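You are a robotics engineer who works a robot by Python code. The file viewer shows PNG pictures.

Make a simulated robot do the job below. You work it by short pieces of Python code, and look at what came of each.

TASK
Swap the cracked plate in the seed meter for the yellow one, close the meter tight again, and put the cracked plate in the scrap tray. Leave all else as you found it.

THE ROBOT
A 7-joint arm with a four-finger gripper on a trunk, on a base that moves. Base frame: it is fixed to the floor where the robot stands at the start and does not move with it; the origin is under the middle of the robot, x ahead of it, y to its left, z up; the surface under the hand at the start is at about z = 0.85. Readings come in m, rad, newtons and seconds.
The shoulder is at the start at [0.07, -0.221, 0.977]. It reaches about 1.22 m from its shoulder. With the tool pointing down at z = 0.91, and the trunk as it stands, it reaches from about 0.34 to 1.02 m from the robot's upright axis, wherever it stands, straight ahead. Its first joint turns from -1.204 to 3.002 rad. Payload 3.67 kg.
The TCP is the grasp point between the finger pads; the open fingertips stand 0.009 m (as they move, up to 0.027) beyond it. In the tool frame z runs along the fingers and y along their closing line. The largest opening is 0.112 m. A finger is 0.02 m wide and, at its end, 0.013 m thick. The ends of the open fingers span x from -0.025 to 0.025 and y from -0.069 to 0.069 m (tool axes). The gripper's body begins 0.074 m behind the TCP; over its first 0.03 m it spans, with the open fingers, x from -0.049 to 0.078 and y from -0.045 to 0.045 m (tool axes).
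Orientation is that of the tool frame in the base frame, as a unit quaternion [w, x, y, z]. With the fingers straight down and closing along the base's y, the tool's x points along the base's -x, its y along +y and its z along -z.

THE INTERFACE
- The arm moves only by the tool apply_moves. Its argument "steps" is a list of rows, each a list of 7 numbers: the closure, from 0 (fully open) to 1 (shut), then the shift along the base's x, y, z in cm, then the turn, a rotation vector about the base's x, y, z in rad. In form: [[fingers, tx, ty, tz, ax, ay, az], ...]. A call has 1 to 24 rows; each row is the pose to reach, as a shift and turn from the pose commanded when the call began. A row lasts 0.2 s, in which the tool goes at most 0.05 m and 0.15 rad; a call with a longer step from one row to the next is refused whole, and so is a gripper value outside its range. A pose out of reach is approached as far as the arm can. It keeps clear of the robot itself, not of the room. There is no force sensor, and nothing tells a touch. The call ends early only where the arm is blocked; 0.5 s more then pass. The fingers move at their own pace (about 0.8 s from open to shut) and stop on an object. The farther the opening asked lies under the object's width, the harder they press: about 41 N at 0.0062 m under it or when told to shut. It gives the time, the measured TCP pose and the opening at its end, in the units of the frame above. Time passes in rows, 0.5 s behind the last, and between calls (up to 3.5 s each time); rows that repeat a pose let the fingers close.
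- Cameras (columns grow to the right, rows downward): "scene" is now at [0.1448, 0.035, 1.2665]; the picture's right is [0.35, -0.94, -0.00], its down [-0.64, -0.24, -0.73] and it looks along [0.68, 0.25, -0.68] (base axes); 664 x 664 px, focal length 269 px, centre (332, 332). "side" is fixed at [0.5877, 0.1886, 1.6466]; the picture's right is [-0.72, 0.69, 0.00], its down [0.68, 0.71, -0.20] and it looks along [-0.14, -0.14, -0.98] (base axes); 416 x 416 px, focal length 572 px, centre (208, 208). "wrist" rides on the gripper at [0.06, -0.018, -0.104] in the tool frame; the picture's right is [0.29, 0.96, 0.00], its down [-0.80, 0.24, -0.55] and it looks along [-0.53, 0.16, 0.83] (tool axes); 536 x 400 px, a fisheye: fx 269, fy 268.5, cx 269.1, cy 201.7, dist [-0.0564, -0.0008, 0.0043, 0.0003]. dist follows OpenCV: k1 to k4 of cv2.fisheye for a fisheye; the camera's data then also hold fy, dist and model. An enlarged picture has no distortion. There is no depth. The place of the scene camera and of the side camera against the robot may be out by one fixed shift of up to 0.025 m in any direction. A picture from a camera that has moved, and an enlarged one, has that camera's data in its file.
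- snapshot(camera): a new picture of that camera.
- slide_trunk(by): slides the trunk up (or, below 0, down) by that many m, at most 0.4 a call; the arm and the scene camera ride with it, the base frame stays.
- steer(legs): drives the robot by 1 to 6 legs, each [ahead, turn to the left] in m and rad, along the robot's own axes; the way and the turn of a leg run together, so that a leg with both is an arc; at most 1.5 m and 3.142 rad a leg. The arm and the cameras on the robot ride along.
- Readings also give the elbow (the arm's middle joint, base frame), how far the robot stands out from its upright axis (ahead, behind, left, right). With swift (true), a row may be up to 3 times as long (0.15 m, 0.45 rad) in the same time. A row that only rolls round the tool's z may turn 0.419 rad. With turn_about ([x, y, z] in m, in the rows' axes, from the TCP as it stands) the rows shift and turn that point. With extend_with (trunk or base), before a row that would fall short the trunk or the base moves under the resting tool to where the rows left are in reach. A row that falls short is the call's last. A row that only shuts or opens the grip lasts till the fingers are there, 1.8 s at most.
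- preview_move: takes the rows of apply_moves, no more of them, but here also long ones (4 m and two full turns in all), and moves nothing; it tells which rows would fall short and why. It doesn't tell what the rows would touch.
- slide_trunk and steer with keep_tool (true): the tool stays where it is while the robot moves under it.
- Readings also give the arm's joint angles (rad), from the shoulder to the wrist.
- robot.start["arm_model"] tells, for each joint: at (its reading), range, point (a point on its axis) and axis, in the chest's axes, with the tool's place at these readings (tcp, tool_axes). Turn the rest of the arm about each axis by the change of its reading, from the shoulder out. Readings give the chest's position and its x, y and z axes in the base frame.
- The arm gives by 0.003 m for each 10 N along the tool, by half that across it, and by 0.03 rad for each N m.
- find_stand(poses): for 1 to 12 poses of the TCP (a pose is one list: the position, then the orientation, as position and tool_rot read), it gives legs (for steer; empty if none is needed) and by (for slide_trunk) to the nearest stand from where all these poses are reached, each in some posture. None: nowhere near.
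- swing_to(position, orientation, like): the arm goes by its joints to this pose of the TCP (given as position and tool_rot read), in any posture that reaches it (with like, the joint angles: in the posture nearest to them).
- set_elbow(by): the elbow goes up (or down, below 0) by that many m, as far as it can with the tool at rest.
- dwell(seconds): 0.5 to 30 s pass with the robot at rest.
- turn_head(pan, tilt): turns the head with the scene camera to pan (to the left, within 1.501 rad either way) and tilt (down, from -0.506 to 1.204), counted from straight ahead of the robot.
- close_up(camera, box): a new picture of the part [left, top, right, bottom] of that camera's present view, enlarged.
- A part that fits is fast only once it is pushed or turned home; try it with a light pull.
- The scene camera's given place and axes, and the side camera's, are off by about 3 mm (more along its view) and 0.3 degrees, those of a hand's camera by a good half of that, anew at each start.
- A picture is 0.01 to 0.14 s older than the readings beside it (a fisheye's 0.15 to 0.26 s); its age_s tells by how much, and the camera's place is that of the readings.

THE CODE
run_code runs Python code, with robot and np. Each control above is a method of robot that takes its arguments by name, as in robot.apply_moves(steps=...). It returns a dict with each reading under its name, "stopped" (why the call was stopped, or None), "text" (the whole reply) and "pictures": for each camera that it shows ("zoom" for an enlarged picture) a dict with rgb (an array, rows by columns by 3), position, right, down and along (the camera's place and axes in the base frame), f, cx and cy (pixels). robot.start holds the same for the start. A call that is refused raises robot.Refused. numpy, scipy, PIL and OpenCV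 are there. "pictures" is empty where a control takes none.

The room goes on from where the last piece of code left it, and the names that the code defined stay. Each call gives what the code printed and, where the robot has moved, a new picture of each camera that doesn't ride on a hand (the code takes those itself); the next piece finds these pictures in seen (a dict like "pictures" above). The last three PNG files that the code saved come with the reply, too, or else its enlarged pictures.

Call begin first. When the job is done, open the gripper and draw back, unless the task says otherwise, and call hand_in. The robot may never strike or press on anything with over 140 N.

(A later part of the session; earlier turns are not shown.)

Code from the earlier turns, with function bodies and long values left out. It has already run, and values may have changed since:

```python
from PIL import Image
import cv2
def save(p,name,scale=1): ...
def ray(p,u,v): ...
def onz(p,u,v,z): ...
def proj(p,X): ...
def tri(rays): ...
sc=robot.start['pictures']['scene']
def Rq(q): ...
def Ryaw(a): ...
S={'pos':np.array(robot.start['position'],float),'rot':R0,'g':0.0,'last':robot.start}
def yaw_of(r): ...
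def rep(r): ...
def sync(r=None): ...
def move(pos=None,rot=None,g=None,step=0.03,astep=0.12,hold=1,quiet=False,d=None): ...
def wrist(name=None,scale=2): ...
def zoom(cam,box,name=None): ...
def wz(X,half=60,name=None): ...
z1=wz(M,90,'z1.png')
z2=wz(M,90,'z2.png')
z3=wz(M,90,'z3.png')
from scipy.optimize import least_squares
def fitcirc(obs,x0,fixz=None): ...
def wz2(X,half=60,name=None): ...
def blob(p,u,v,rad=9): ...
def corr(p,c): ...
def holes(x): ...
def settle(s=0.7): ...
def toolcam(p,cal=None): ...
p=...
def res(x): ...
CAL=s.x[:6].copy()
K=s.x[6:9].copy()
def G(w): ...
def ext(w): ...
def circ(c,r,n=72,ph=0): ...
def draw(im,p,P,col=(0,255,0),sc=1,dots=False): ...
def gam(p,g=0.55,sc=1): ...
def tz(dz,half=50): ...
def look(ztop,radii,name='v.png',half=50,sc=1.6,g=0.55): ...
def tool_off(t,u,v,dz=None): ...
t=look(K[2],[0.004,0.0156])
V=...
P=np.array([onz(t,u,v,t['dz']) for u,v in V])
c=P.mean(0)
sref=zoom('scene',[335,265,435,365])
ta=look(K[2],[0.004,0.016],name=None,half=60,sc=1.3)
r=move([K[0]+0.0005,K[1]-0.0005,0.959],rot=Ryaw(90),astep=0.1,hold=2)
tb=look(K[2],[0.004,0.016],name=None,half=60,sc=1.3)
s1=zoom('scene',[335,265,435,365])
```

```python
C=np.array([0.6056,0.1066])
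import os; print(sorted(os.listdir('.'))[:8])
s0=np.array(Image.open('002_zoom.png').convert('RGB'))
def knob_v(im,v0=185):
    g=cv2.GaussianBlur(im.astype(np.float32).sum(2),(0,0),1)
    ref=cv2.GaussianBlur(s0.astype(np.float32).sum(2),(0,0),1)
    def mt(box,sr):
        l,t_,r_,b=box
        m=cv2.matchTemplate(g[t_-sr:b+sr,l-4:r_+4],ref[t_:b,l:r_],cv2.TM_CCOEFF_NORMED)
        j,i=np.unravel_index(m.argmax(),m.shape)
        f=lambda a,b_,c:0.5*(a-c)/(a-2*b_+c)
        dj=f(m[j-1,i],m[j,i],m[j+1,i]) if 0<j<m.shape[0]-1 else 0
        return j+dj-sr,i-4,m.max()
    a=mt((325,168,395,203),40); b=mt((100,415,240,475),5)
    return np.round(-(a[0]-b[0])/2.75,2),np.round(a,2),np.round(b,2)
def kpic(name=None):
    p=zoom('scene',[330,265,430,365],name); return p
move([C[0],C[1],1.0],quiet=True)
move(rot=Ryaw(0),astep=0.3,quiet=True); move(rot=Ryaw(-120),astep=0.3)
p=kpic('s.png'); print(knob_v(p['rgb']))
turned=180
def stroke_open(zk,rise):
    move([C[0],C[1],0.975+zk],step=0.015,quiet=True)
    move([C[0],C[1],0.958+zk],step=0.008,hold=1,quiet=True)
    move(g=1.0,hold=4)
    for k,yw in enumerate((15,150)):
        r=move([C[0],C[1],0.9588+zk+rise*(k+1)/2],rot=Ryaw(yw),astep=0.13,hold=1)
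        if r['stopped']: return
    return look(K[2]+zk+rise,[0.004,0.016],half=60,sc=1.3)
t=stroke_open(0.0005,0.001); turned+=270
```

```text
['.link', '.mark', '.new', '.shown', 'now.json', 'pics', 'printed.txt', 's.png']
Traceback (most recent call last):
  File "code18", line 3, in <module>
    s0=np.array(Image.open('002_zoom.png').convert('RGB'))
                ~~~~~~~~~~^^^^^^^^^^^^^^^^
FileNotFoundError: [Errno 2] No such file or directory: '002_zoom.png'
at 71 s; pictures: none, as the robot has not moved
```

```python
s0=np.array(Image.open('pics/002_zoom.png').convert('RGB'))
def knob_v(im,v0=185):
    g=cv2.GaussianBlur(im.astype(np.float32).sum(2),(0,0),1)
    ref=cv2.GaussianBlur(s0.astype(np.float32).sum(2),(0,0),1)
    def mt(box,sr):
        l,t_,r_,b=box
        m=cv2.matchTemplate(g[t_-sr:b+sr,l-4:r_+4],ref[t_:b,l:r_],cv2.TM_CCOEFF_NORMED)
        j,i=np.unravel_index(m.argmax(),m.shape)
        f=lambda a,b_,c:0.5*(a-c)/(a-2*b_+c)
        dj=f(m[j-1,i],m[j,i],m[j+1,i]) if 0<j<m.shape[0]-1 else 0
        return j+dj-sr,i-4,m.max()
    a=mt((335,172,382,199),40); b=mt((100,415,240,475),5)
    return np.round(-(a[0]-b[0])/2.75,2),np.round(a,2),np.round(b,2)
def kpic(name=None):
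    p=zoom('scene',[330,265,430,365],name); return p
move([C[0],C[1],1.005],quiet=True)
move(rot=Ryaw(0),astep=0.3,quiet=True); move(rot=Ryaw(-120),astep=0.3)
p=kpic('s.png'); print(knob_v(p['rgb']))
turned=180
def stroke_open(zk,rise):
    move([C[0],C[1],0.975+zk],step=0.015,quiet=True)
    move([C[0],C[1],0.958+zk],step=0.008,hold=1,quiet=True)
    move(g=1.0,hold=4)
    for k,yw in enumerate((15,150)):
        r=move([C[0],C[1],0.9588+zk+rise*(k+1)/2],rot=Ryaw(yw),astep=0.13,hold=1)
        if r['stopped']: return
    return look(K[2]+zk+rise,[0.004,0.016],half=60,sc=1.3)
t=stroke_open(0.0005,0.001); turned+=270
```

```text
t 75.9 pos [0.6064 0.1075 1.0063] rv [ 1.000e-01 -1.000e-01 -1.203e+02] w 0.0413 q [2.861, -0.185, 0.515, 1.806, 0.019, -1.0, 2.63] stop None
(np.float64(0.66), array([-2.48, -1.  ,  0.99]), array([-0.66, -2.  ,  0.99]))
t 79.2 pos [0.6047 0.1078 0.9581] rv [ 1.0e-01  0.0e+00 -1.2e+02] w 0.0289 q [2.817, -0.206, 0.511, 1.852, 0.016, -0.909, 2.632] stop None
t 83.4 pos [0.6057 0.1069 0.9599] rv [ 0.2  0.  15.1] w 0.0289 q [2.468, 0.19, 0.96, 1.854, -0.726, -1.112, 0.904] stop None
t 87.6 pos [0.6052 0.1073 0.9588] rv [ -0.    0.5 150. ] w 0.0289 q [2.124, 0.337, 1.361, 1.847, -1.068, -1.431, -1.199] stop None
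at 88 s; pictures: scene, side, s.png, v.png
```

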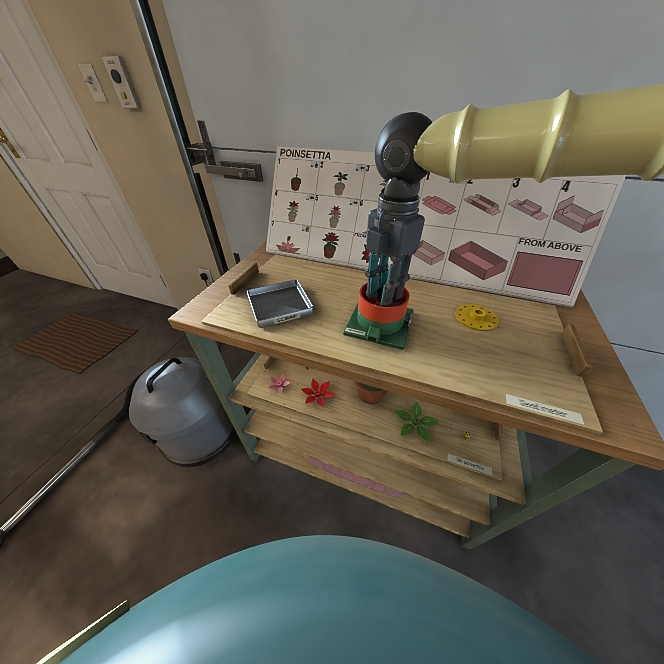

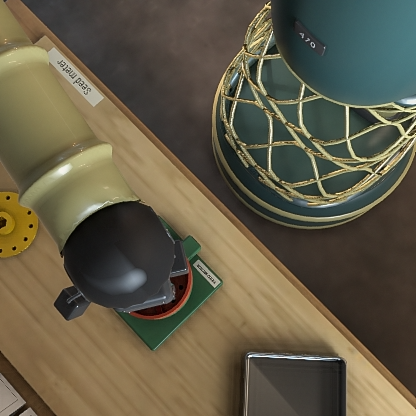

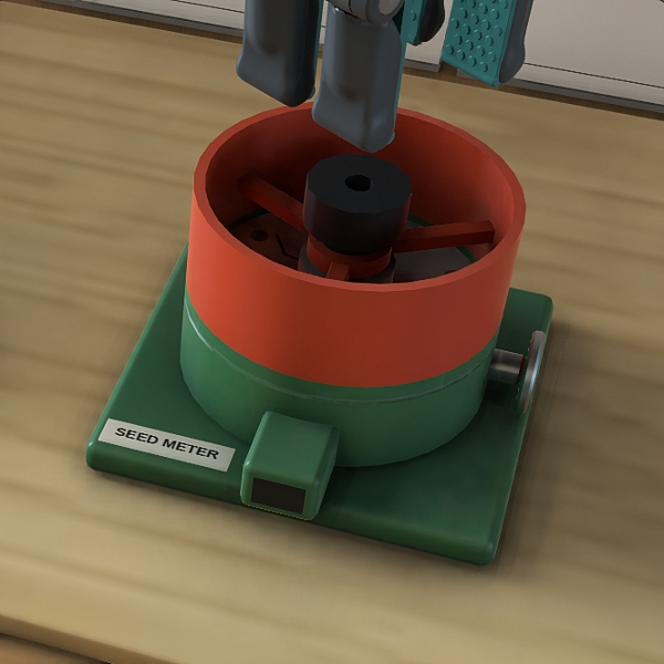

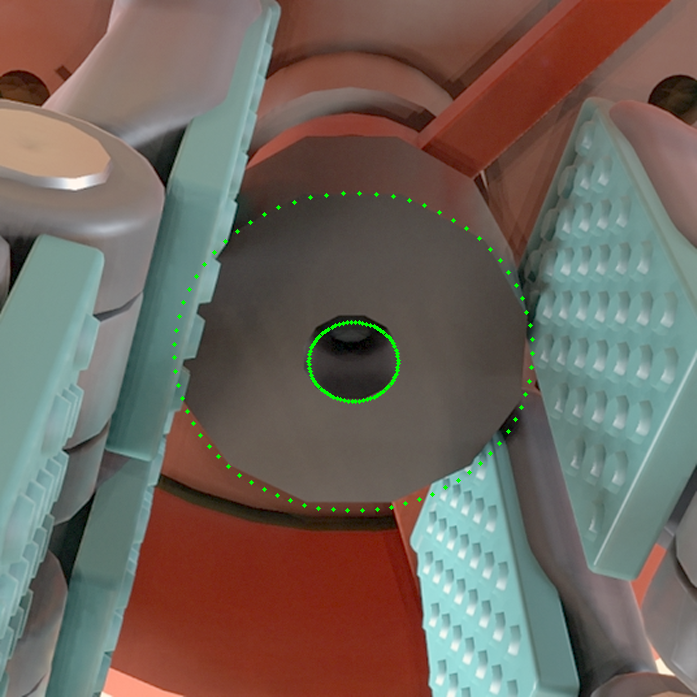

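```python
def pulltest(d=0.003):
    dz=0.015
    a,_=tz(dz,60); p0=S['pos'].copy(); z0=S['last']['position'][2]
    move(d=[0,0,d],hold=2,quiet=True); z1_=S['last']['position'][2]
    b,_=tz(dz,60)
    ga=cv2.GaussianBlur(a['rgb'].astype(np.float32).sum(2),(0,0),1); gb=cv2.GaussianBlur(b['rgb'].astype(np.float32).sum(2),(0,0),1)
    m=cv2.matchTemplate(gb[0:100,220:340],ga[25:75,230:330],cv2.TM_CCOEFF_NORMED); j,i=np.unravel_index(m.argmax(),m.shape)
    print('pull: dz read',round(z1_-z0,4),'bg shift',j-25,i-10,round(float(m.max()),2))
    save(np.hstack([gam(a,0.55,1.2),gam(b,0.55,1.2)]),'v.png')
    return 25-j,p0
sh,p0=pulltest()
```

```text
pull: dz read 0.0 bg shift 0 0 1.0
at 88 s; pictures: scene, side, v.png
```

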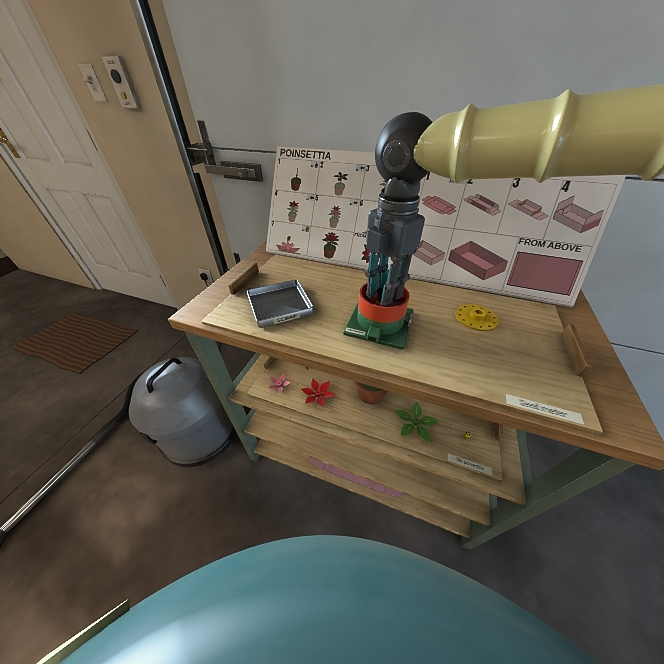

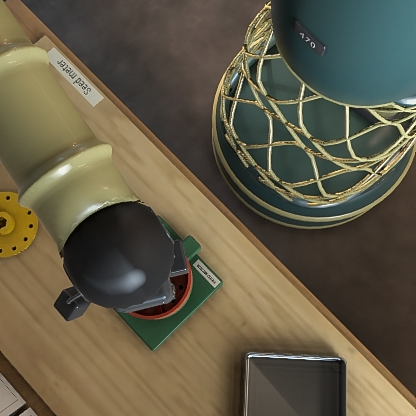

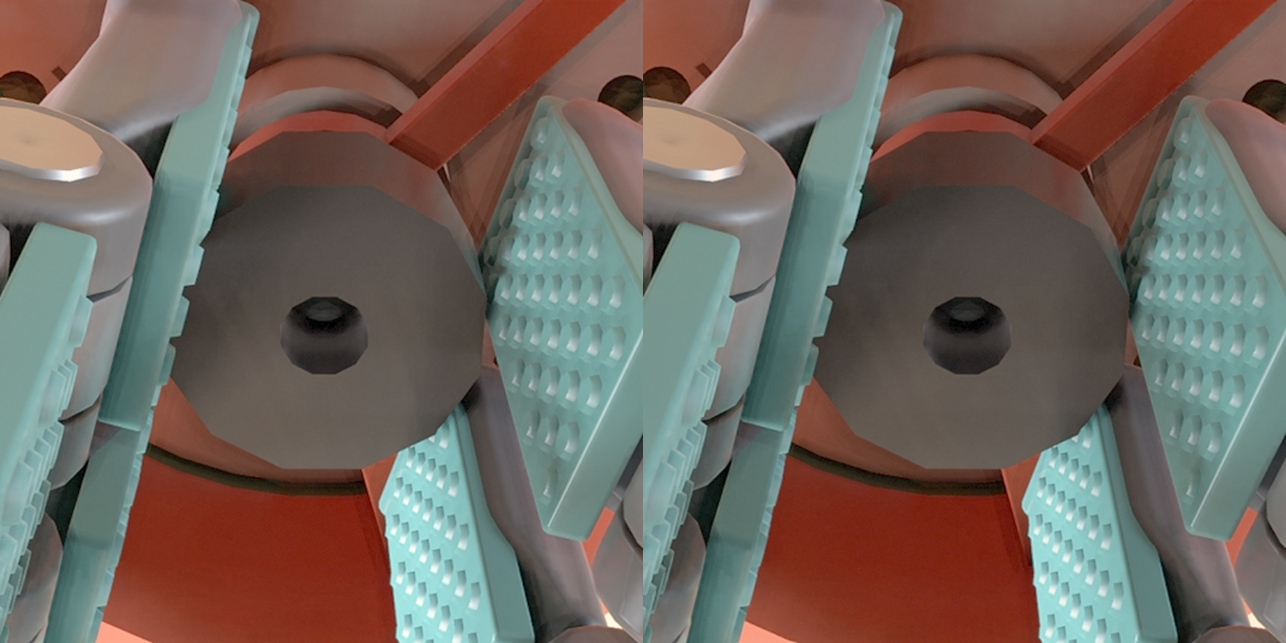

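```python
def regrip():
    move(p0,quiet=True)
    move(g=G(0.042),hold=4,quiet=True)
    move([C[0],C[1],1.005],step=0.015,quiet=True)
    move(rot=Ryaw(15),astep=0.35,quiet=True,hold=0); move(rot=Ryaw(-120),astep=0.35,quiet=True)
    p=kpic('s.png'); kv=knob_v(p['rgb']); print('turned',turned,'rise',kv); return kv[0]/1000
for it in range(2):
    zk=regrip()
    t=stroke_open(zk,zk/turned*270); turned+=270
    sh,p0=pulltest()
    if sh>=3: print('free'); break
```

```text
turned 450 rise (np.float64(1.65), array([-5.75,  0.  ,  1.  ]), array([-1.21,  0.  ,  0.99]))
t 98.9 pos [0.6054 0.1078 0.9617] rv [  -0.4    0.  -120.1] w 0.0288 q [2.827, -0.22, 0.497, 1.847, 0.045, -0.92, 2.606] stop None
t 103.1 pos [0.605  0.1077 0.9622] rv [-0.1 -0.2 15.2] w 0.0288 q [2.491, 0.176, 0.939, 1.85, -0.7, -1.101, 0.883] stop None
t 107.2 pos [0.6059 0.1068 0.9619] rv [ -0.   -0.2 150.2] w 0.0288 q [2.135, 0.337, 1.349, 1.85, -1.061, -1.415, -1.21] stop None
pull: dz read 0.0 bg shift 0 1 0.99
turned 720 rise (np.float64(2.44), array([-7.73,  2.  ,  0.99]), array([-1.01,  1.  ,  1.  ]))
t 117.5 pos [0.6064 0.1072 0.9612] rv [-1.000e-01  1.000e-01 -1.198e+02] w 0.0288 q [2.817, -0.201, 0.513, 1.845, 0.014, -0.92, 2.63] stop None
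t 121.7 pos [0.6056 0.1075 0.9625] rv [-0.2  0.  14.9] w 0.0285 q [2.473, 0.187, 0.958, 1.848, -0.719, -1.119, 0.899] stop None
t 125.8 pos [0.6061 0.1072 0.963 ] rv [ -0.3  -0.  150. ] w 0.0285 q [2.128, 0.337, 1.358, 1.85, -1.072, -1.426, -1.199] stop None
pull: dz read 0.0 bg shift 0 0 1.0
at 126 s; pictures: scene, side, s.png, v.png
```

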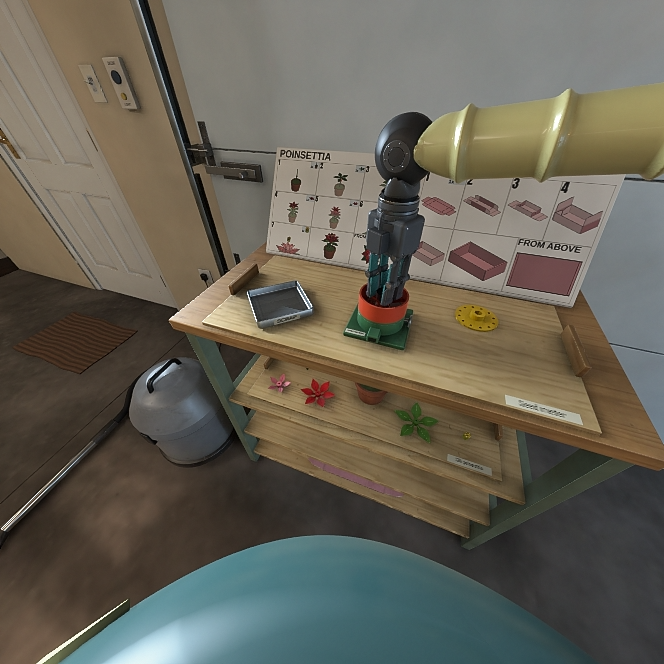

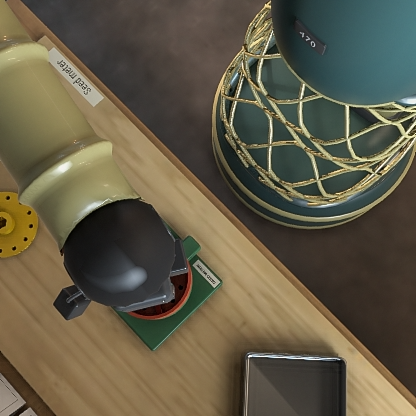

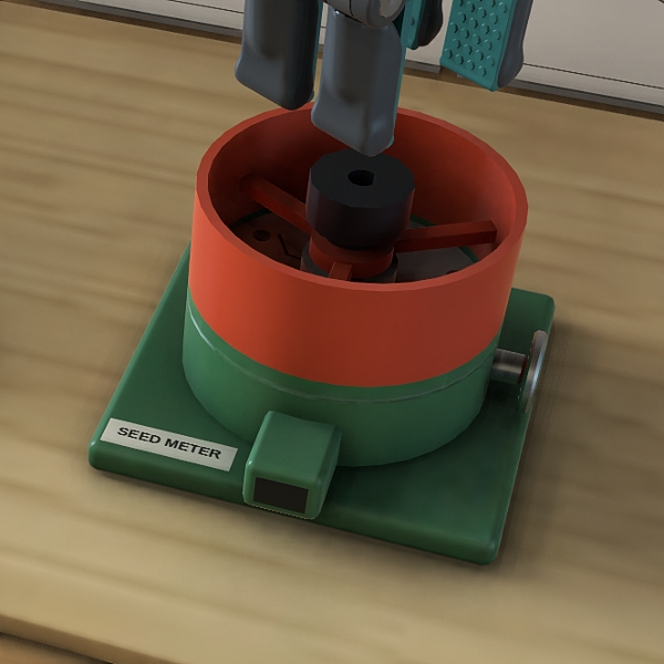

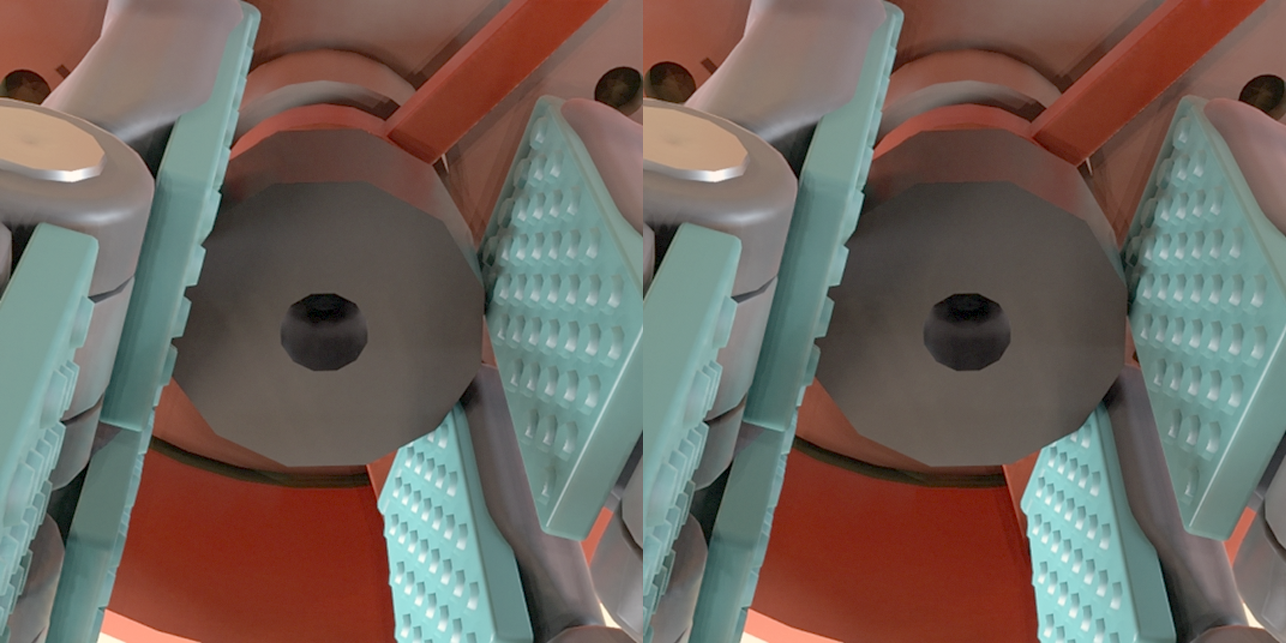

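```python
for it in range(2):
    zk=regrip()
    t=stroke_open(zk,0.00095); turned+=270
    sh,p0=pulltest()
    if sh>=3: print('free'); break
```

```text
turned 990 rise (np.float64(3.41), array([-10.31,   0.  ,   0.99]), array([-0.92, -1.  ,  1.  ]))
t 136.3 pos [0.6059 0.1067 0.9623] rv [-1.0e-01  4.0e-01 -1.2e+02] w 0.0284 q [2.826, -0.215, 0.499, 1.847, 0.044, -0.918, 2.608] stop None
t 140.5 pos [0.6055 0.1078 0.9625] rv [-0.1  0.1 15.2] w 0.0284 q [2.489, 0.176, 0.941, 1.848, -0.698, -1.107, 0.881] stop None
t 144.7 pos [0.6058 0.1076 0.963 ] rv [ -0.3  -0.2 150.1] w 0.0284 q [2.131, 0.337, 1.356, 1.848, -1.068, -1.422, -1.203] stop None
pull: dz read 0.0 bg shift 0 0 1.0
turned 1260 rise (np.float64(4.24), array([-12.18,   2.  ,   0.99]), array([-0.52,  0.  ,  0.99]))
t 156.0 pos [0.6054 0.1071 0.9641] rv [-1.000e-01  0.000e+00 -1.197e+02] w 0.0282 q [2.84, -0.236, 0.483, 1.847, 0.073, -0.922, 2.578] stop None
t 160.2 pos [0.6055 0.1063 0.964 ] rv [-0.1 -0.3 14.9] w 0.0282 q [2.503, 0.169, 0.927, 1.847, -0.681, -1.096, 0.869] stop None
t 164.3 pos [0.6051 0.1057 0.9658] rv [  0.2  -0.  150.2] w 0.0282 q [2.15, 0.332, 1.337, 1.843, -1.045, -1.412, -1.218] stop None
pull: dz read 0.0028 bg shift -7 -3 0.99
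free
at 165 s; pictures: scene, side, s.png, v.png
```

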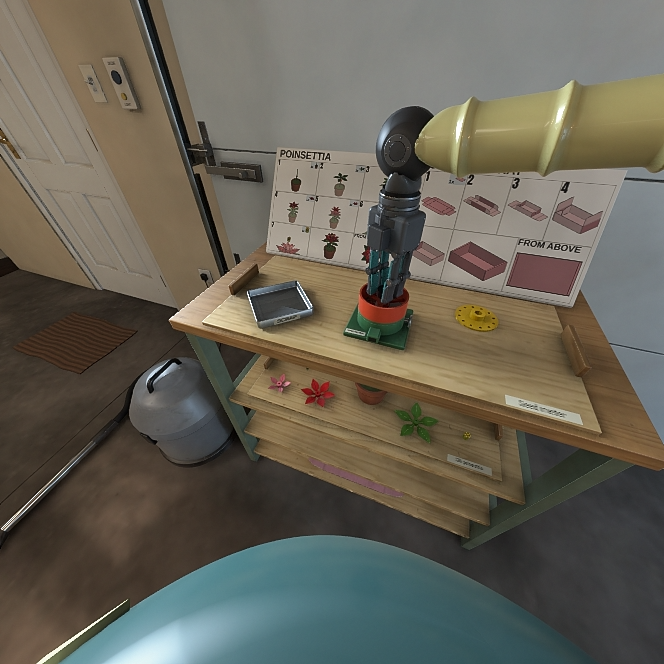

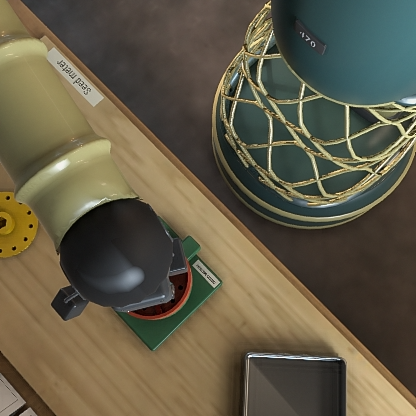

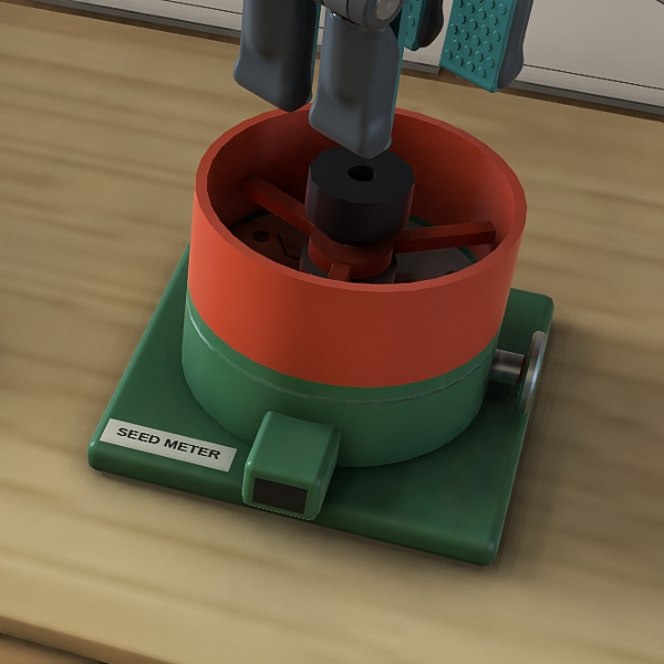

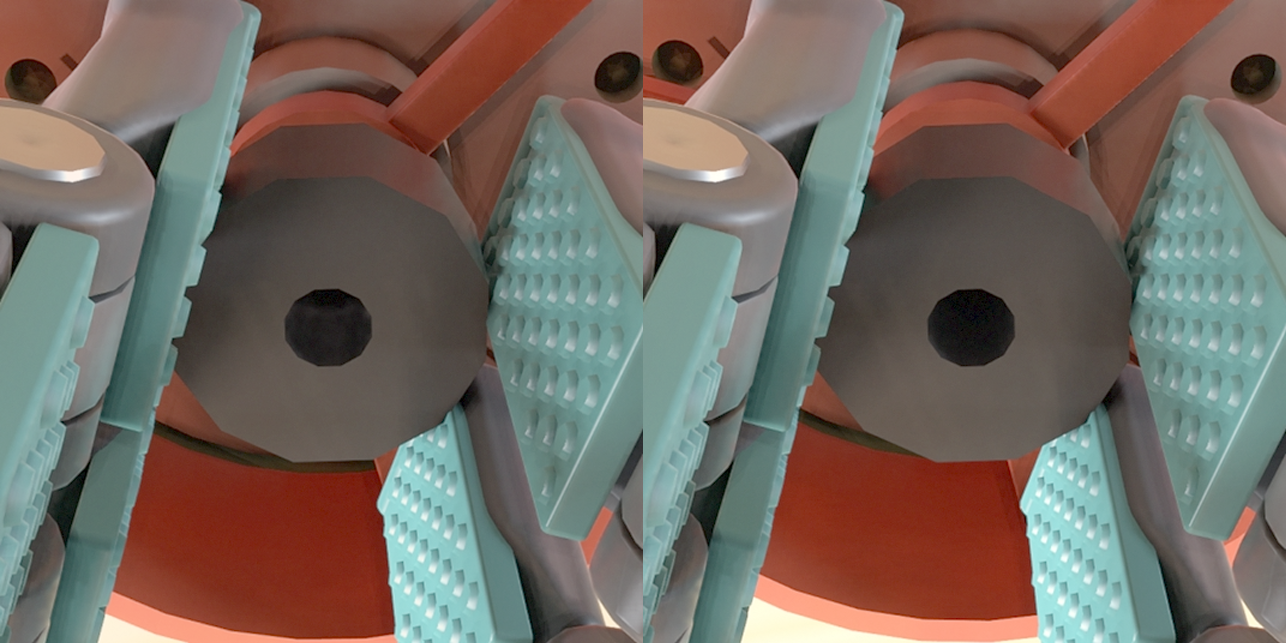

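```python
knob_free_pose=(S['pos'].copy(),150)
move(d=[0,0,0.012],step=0.004)
ta=look(0.9434+0.005+0.017,[0.004],name='v0.png',half=60,sc=1.3)
move([C[0],C[1],1.04],step=0.02)
move(rot=Ryaw(0),astep=0.2)
s1=zoom('scene',[330,255,430,355],'s.png')
move([0.60,-0.06,1.04]); wa=corr(wrist('w.png'),CAL)
```

```text
t 166.0 pos [0.6066 0.1072 0.9801] rv [  0.2  -0.  150.1] w 0.0282 q [2.157, 0.333, 1.353, 1.831, -1.035, -1.435, -1.222] stop None
t 167.3 pos [0.606  0.1063 1.0398] rv [  0.2  -0.  150.1] w 0.0282 q [2.204, 0.332, 1.4, 1.77, -0.974, -1.513, -1.251] stop None
t 170.9 pos [0.6065 0.1066 1.04  ] rv [0. 0. 0.] w 0.0282 q [2.62, 0.147, 0.892, 1.77, -0.529, -1.182, 1.009] stop None
t 172.7 pos [ 0.6013 -0.0604  1.0412] rv [0.  0.  0.1] w 0.0282 q [2.702, 0.412, 0.763, 1.944, -0.637, -1.206, 0.902] stop None
at 173 s; pictures: scene, side, v0.png, s.png, w.png
```

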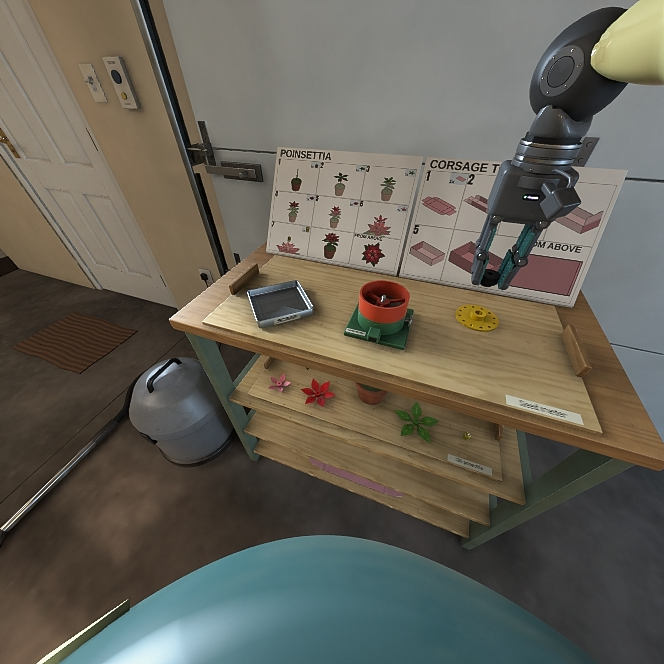

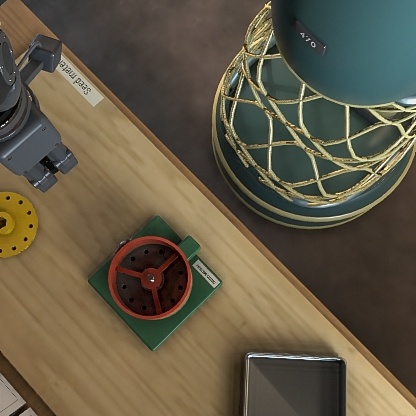

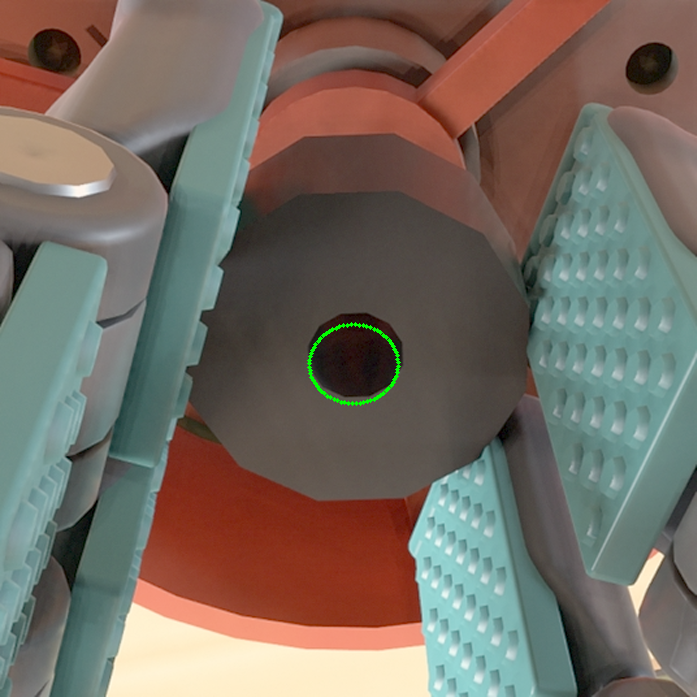

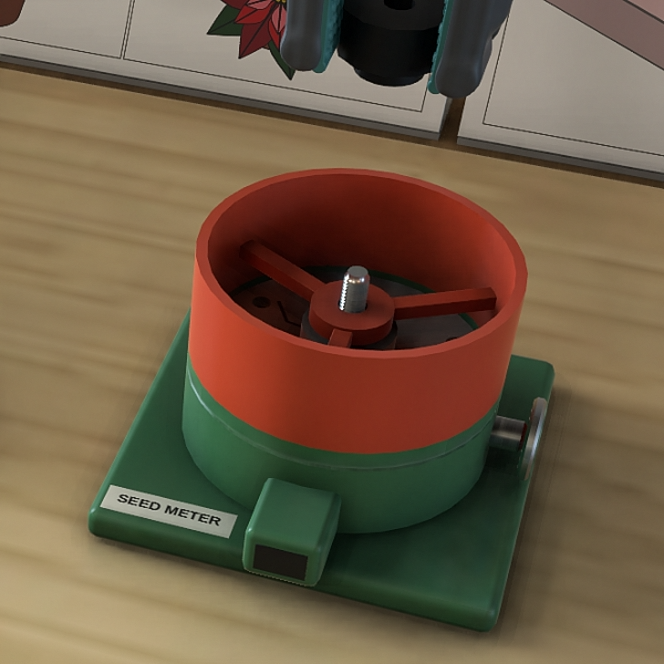

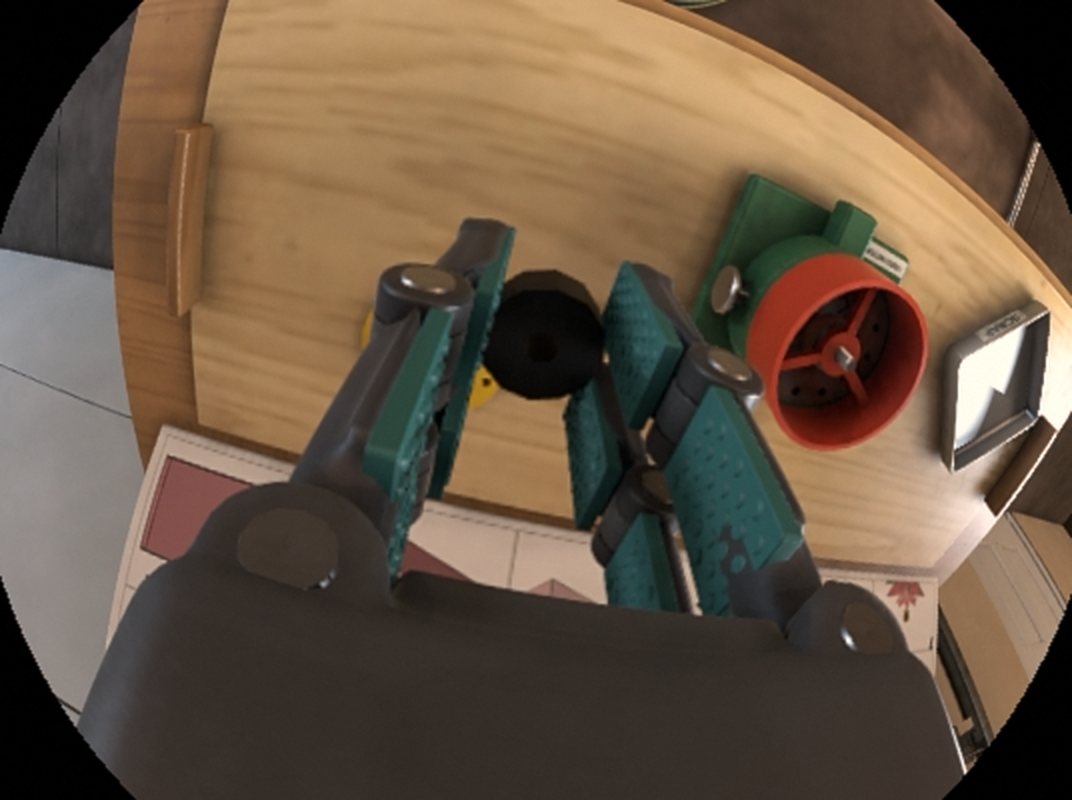

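```python
print(onz(sc,543,409,0.865))
Lb=np.array([0.50,-0.19,0.855])
move([0.50,-0.14,1.02]); la=corr(wz(Lb,90),CAL)
move([0.50,-0.24,1.02]); lb=corr(wz(Lb,90),CAL)
save(np.hstack([gam(la,1,1.5),gam(lb,1,1.5)]),'v.png')
sk=zoom('scene',[575,265,664,354],'s.png')
```

```text
[ 0.49261414 -0.21163585  0.865     ]
t 174.4 pos [ 0.4983 -0.1401  1.0182] rv [0.  0.  0.1] w 0.0282 q [2.742, 0.71, 0.841, 2.224, -0.799, -1.293, 1.07] stop None
t 175.7 pos [ 0.5026 -0.2379  1.0216] rv [0.  0.  0.1] w 0.0282 q [2.712, 0.963, 0.878, 2.232, -0.927, -1.496, 1.018] stop None
at 176 s; pictures: scene, side, v.png, s.png
```

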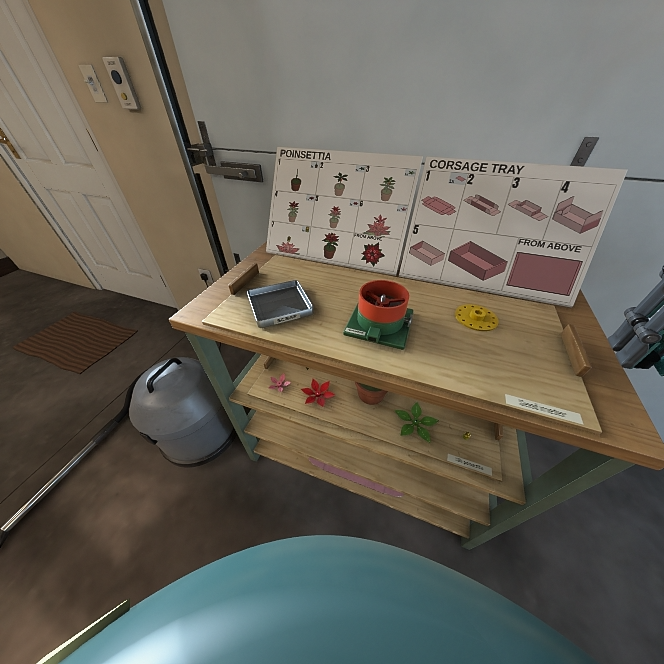

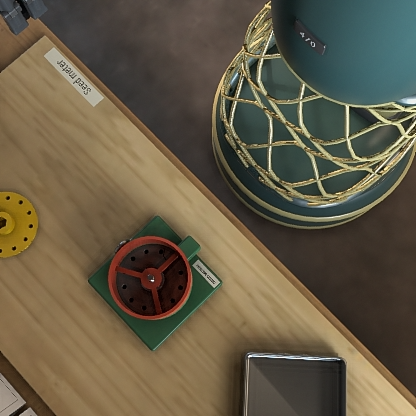

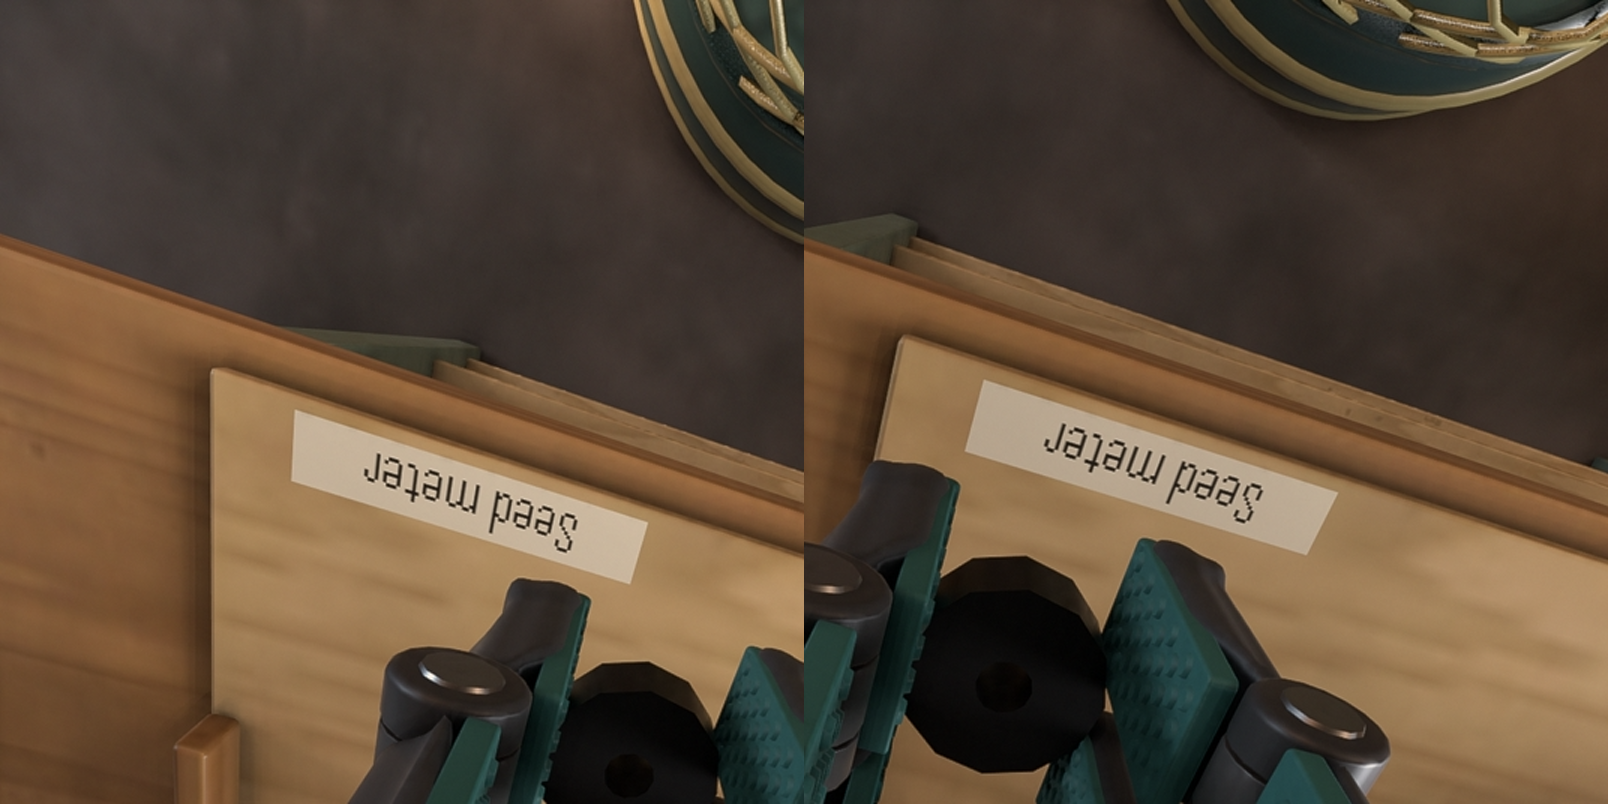

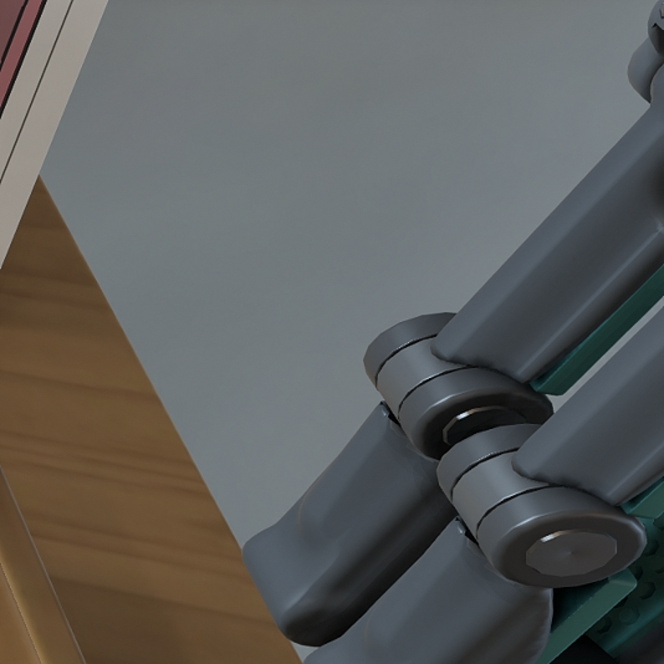

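```python
A=[(294.5,410),(648,522),(631,584),(291,480)];B=[(983.5-804,380),(1338-804,492),(1308-804,555),(964.5-804,451)]
LP=[]
for a,b in zip(A,B):
    X,e=tri([ray(la,a[0]/1.5,a[1]/1.5),ray(lb,b[0]/1.5,b[1]/1.5)]); print(X,e); LP.append(X)
move([0.54,-0.05,1.0])
sl=zoom('scene',[495,360,595,460],'s.png')
dl=zoom('side',[35,35,115,115],'d.png')
```

```text
[ 0.48215771 -0.24885524  0.8595304 ] [5.3208541563288175e-05, 5.32085415631626e-05]
[ 0.48124684 -0.1381104   0.85746668] [0.00022880298288193075, 0.00022880298288201897]
[ 0.50122898 -0.13767016  0.85814534] [0.0002792865955201898, 0.00027928659552023063]
[ 0.50191824 -0.24873169  0.85955441] [1.4217082598750594e-05, 1.4217082598951123e-05]
t 177.8 pos [ 0.5391 -0.0502  1.0009] rv [0.1 0.  0.1] w 0.0282 q [2.545, 0.564, 1.007, 2.112, -0.84, -1.267, 1.19] stop None
at 178 s; pictures: scene, side, s.png, d.png
```

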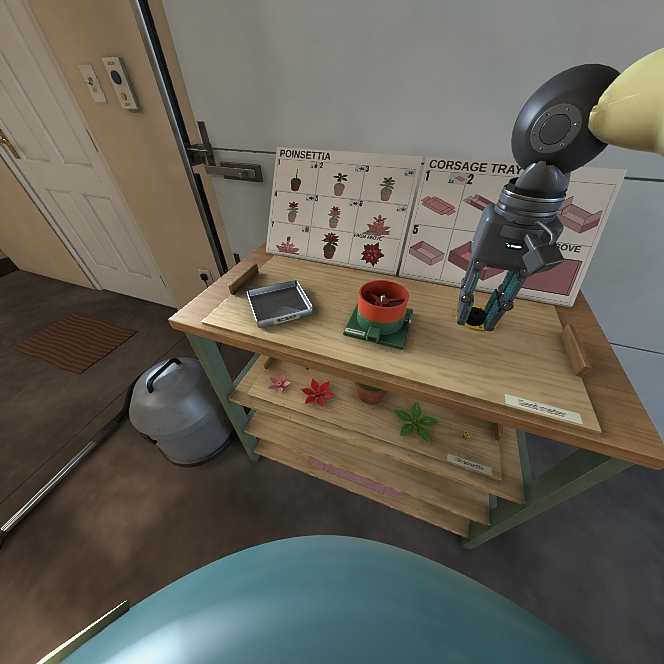

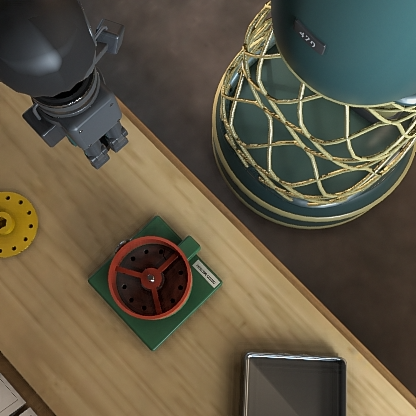

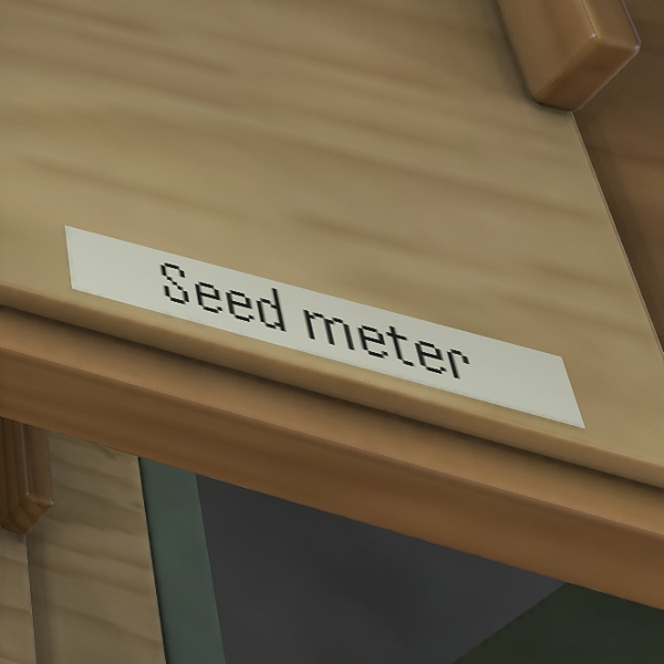

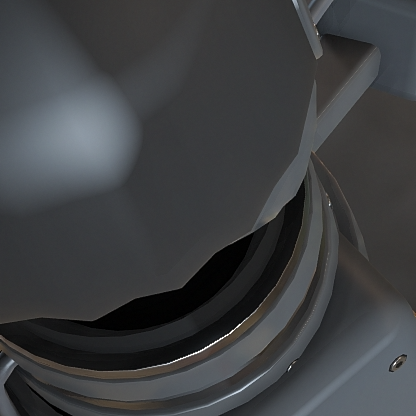

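```python
def pix(p0,box,u,v,n=664):
    s_=(box[2]-box[0])/n; return box[0]+(u+0.5)*s_-0.5, box[1]+(v+0.5)*s_-0.5
kp=kpic()
so=[(sl,LP[0],(585,428)),(sl,LP[1],(72,288)),(sl,LP[2],(65,225)),(sl,LP[3],(562,356)),(kp,K,(358,185))]
def shiftcam(p,c):
    q=corr(p,np.r_[0,0,0,c[3:]]); q['position']=np.array(p['position'])+c[:3]; return q
s=least_squares(lambda c:np.r_[np.concatenate([(proj(shiftcam(p,c),X)[0]-uv)/2 for p,X,uv in so]),c[3:]/0.005],np.zeros(6)); print(s.x,s.fun)
SC=s.x
def sz(X,half=40,name=None):
    p=shiftcam(robot.snapshot(camera='scene')['pictures']['scene'],SC); u,v=proj(p,X)[0]
    return shiftcam(zoom('scene',[u-half,v-half,u+half,v+half],name),SC)
KP=np.array([0.535,-0.04])
move([KP[0],KP[1],0.93],step=0.02,quiet=True)
move([KP[0],KP[1],0.903],step=0.008,hold=2)
p=sz([KP[0],KP[1],0.875],35); im=gam(p,0.6,1.3); draw(im,p,circ([KP[0],KP[1],0.858],0.011),sc=1.3,dots=True); save(im,'s.png')
```

```text
[ 0.00221258  0.01527938 -0.01031895  0.0004434   0.00182792  0.000922  ] [ 0.83849061 -1.17856793 -0.82638577  1.61329962 -1.28474763  0.64469866
  0.30919253 -0.54427589  1.02543088 -0.49866974  0.08868089  0.36558347
  0.18439906]
t 180.7 pos [ 0.5351 -0.0399  0.9037] rv [0.1 0.  0.1] w 0.0282 q [2.454, 0.511, 0.934, 2.199, -0.97, -1.098, 1.285] stop None
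at 181 s; pictures: scene, side, s.png
```

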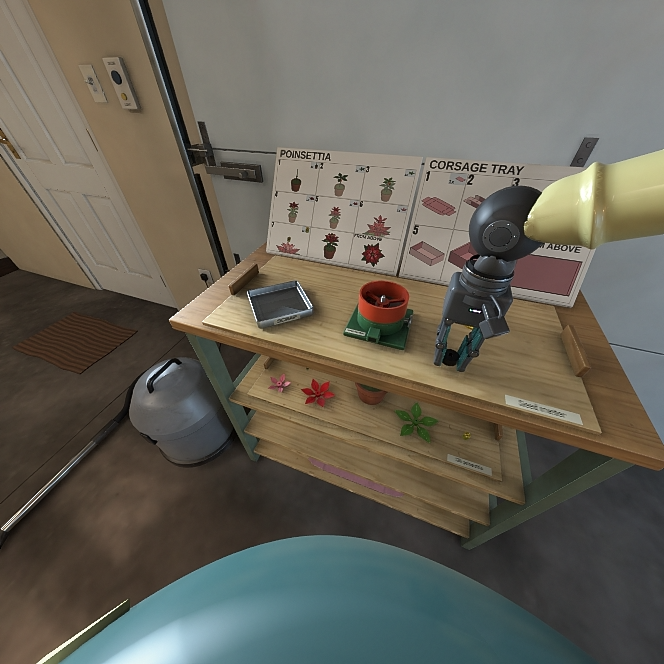

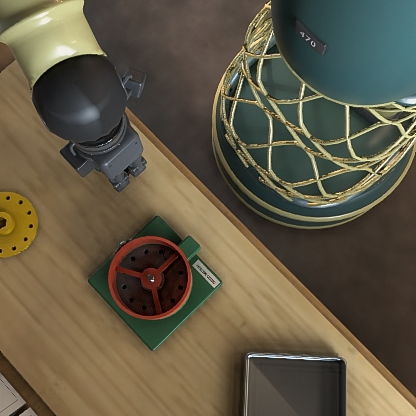

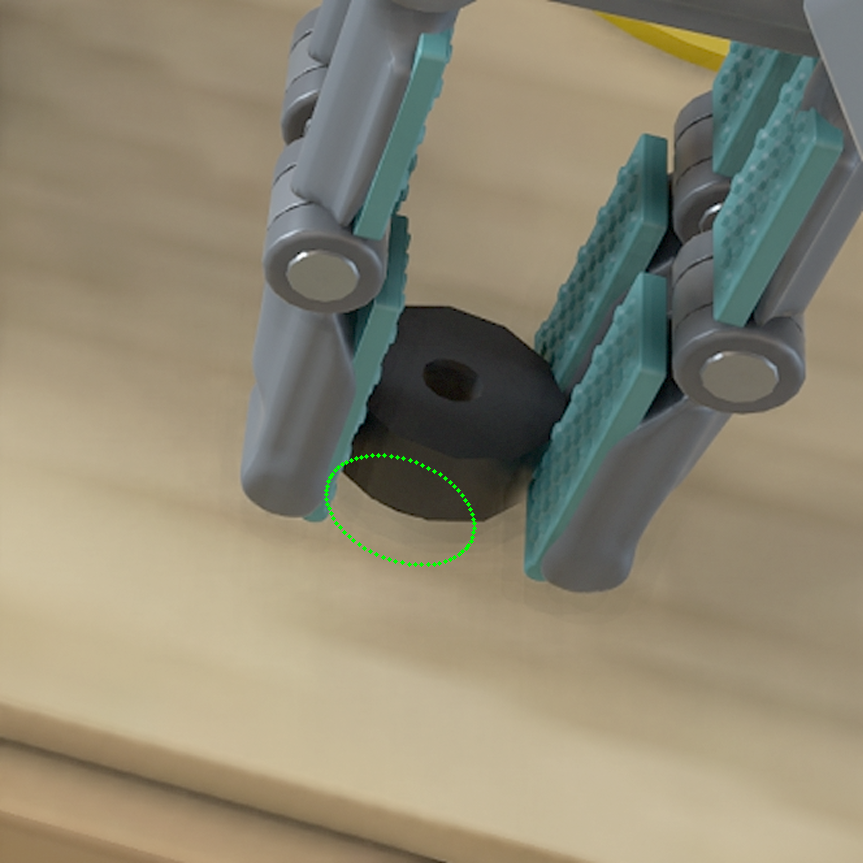

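```python
def probe(zmin,st=0.002,lag=0.0017):
    out=[]
    while S['pos'][2]>zmin+1e-6:
        r=move(d=[0,0,-min(st,S['pos'][2]-zmin)],hold=1,quiet=True)
        l=r['position'][2]-S['pos'][2]; print('cmd',round(S['pos'][2],4),'read',r['position'],'lag',round(l,4),np.round(yaw_of(r),1))
        if l>lag or r['stopped']: return True
    return False
probe(0.889,lag=0.002)
p=sz([KP[0],KP[1],0.875],35); im=gam(p,0.6,1.3); draw(im,p,circ([KP[0],KP[1],0.858],0.011),sc=1.3,dots=True); save(im,'s.png')
```

```text
cmd 0.901 read [0.5352, -0.0398, 0.9021] lag 0.0011 [0.1 0.  0.1]
cmd 0.899 read [0.5346, -0.0395, 0.8989] lag -0.0001 [0.  0.  0.1]
cmd 0.897 read [0.535, -0.0403, 0.8977] lag 0.0007 [0.1 0.  0.1]
cmd 0.895 read [0.5345, -0.0405, 0.8956] lag 0.0006 [0.1 0.  0.1]
cmd 0.893 read [0.5344, -0.0403, 0.8955] lag 0.0025 [-0.1  0.   0. ]
at 184 s; pictures: scene, side, s.png
```

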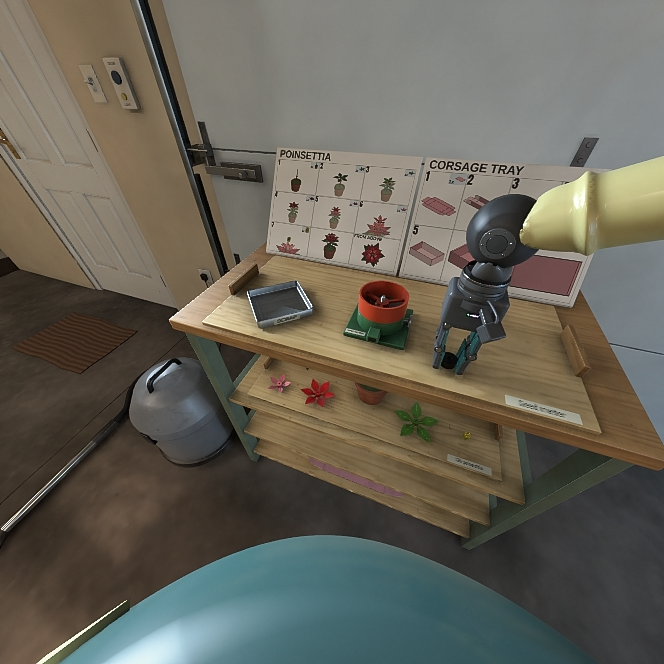

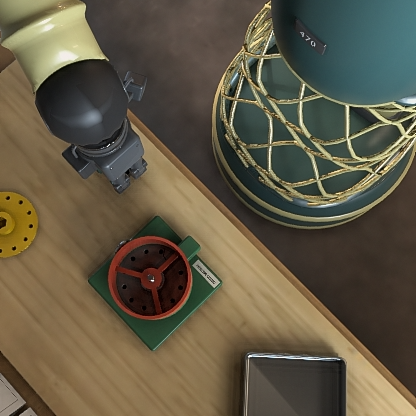

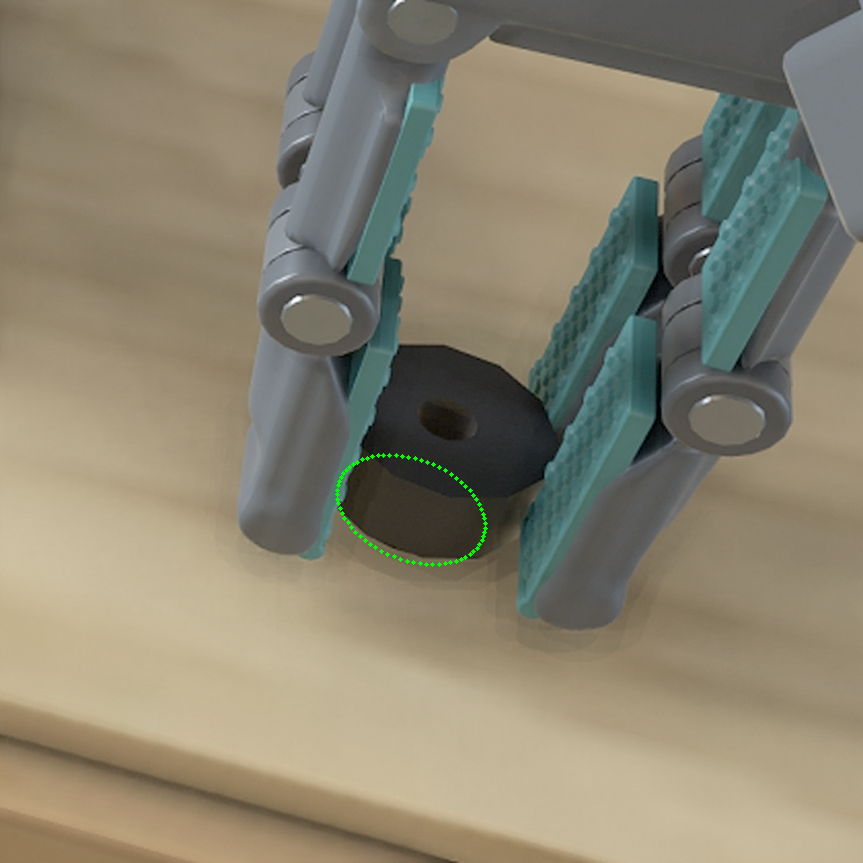

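```python
move([KP[0],KP[1],0.8947],quiet=True)
move(g=G(0.046),hold=4)
move([KP[0],KP[1],0.93],step=0.012,quiet=True)
move([KP[0],KP[1],1.0],g=0,step=0.03,quiet=True)
move([C[0]-0.0005,C[1]+0.0005,1.0],hold=2)
move([C[0]-0.0005,C[1]+0.0005,0.962],step=0.015,hold=2)
t=look(0.941,[0.0506,0.047],half=130,sc=1.8,g=0.8)
hop_ref=t
t2=look(0.9234,[0.014,0.004],half=50,sc=1.5,name='v2.png')
```

```text
t 185.8 pos [ 0.5362 -0.0391  0.8952] rv [0.1 0.  0.1] w 0.046 q [2.449, 0.506, 0.922, 2.203, -0.981, -1.08, 1.288] stop None
t 189.9 pos [0.6053 0.1079 1.0014] rv [ 0.1 -0.1  0.1] w 0.1116 q [2.424, 0.25, 1.079, 1.813, -0.78, -1.244, 1.211] stop None
t 191.1 pos [0.605  0.1075 0.9645] rv [ 0.2 -0.2  0.1] w 0.1116 q [2.393, 0.243, 1.056, 1.848, -0.819, -1.187, 1.236] stop None
at 191 s; pictures: scene, side, v.png, v2.png
```

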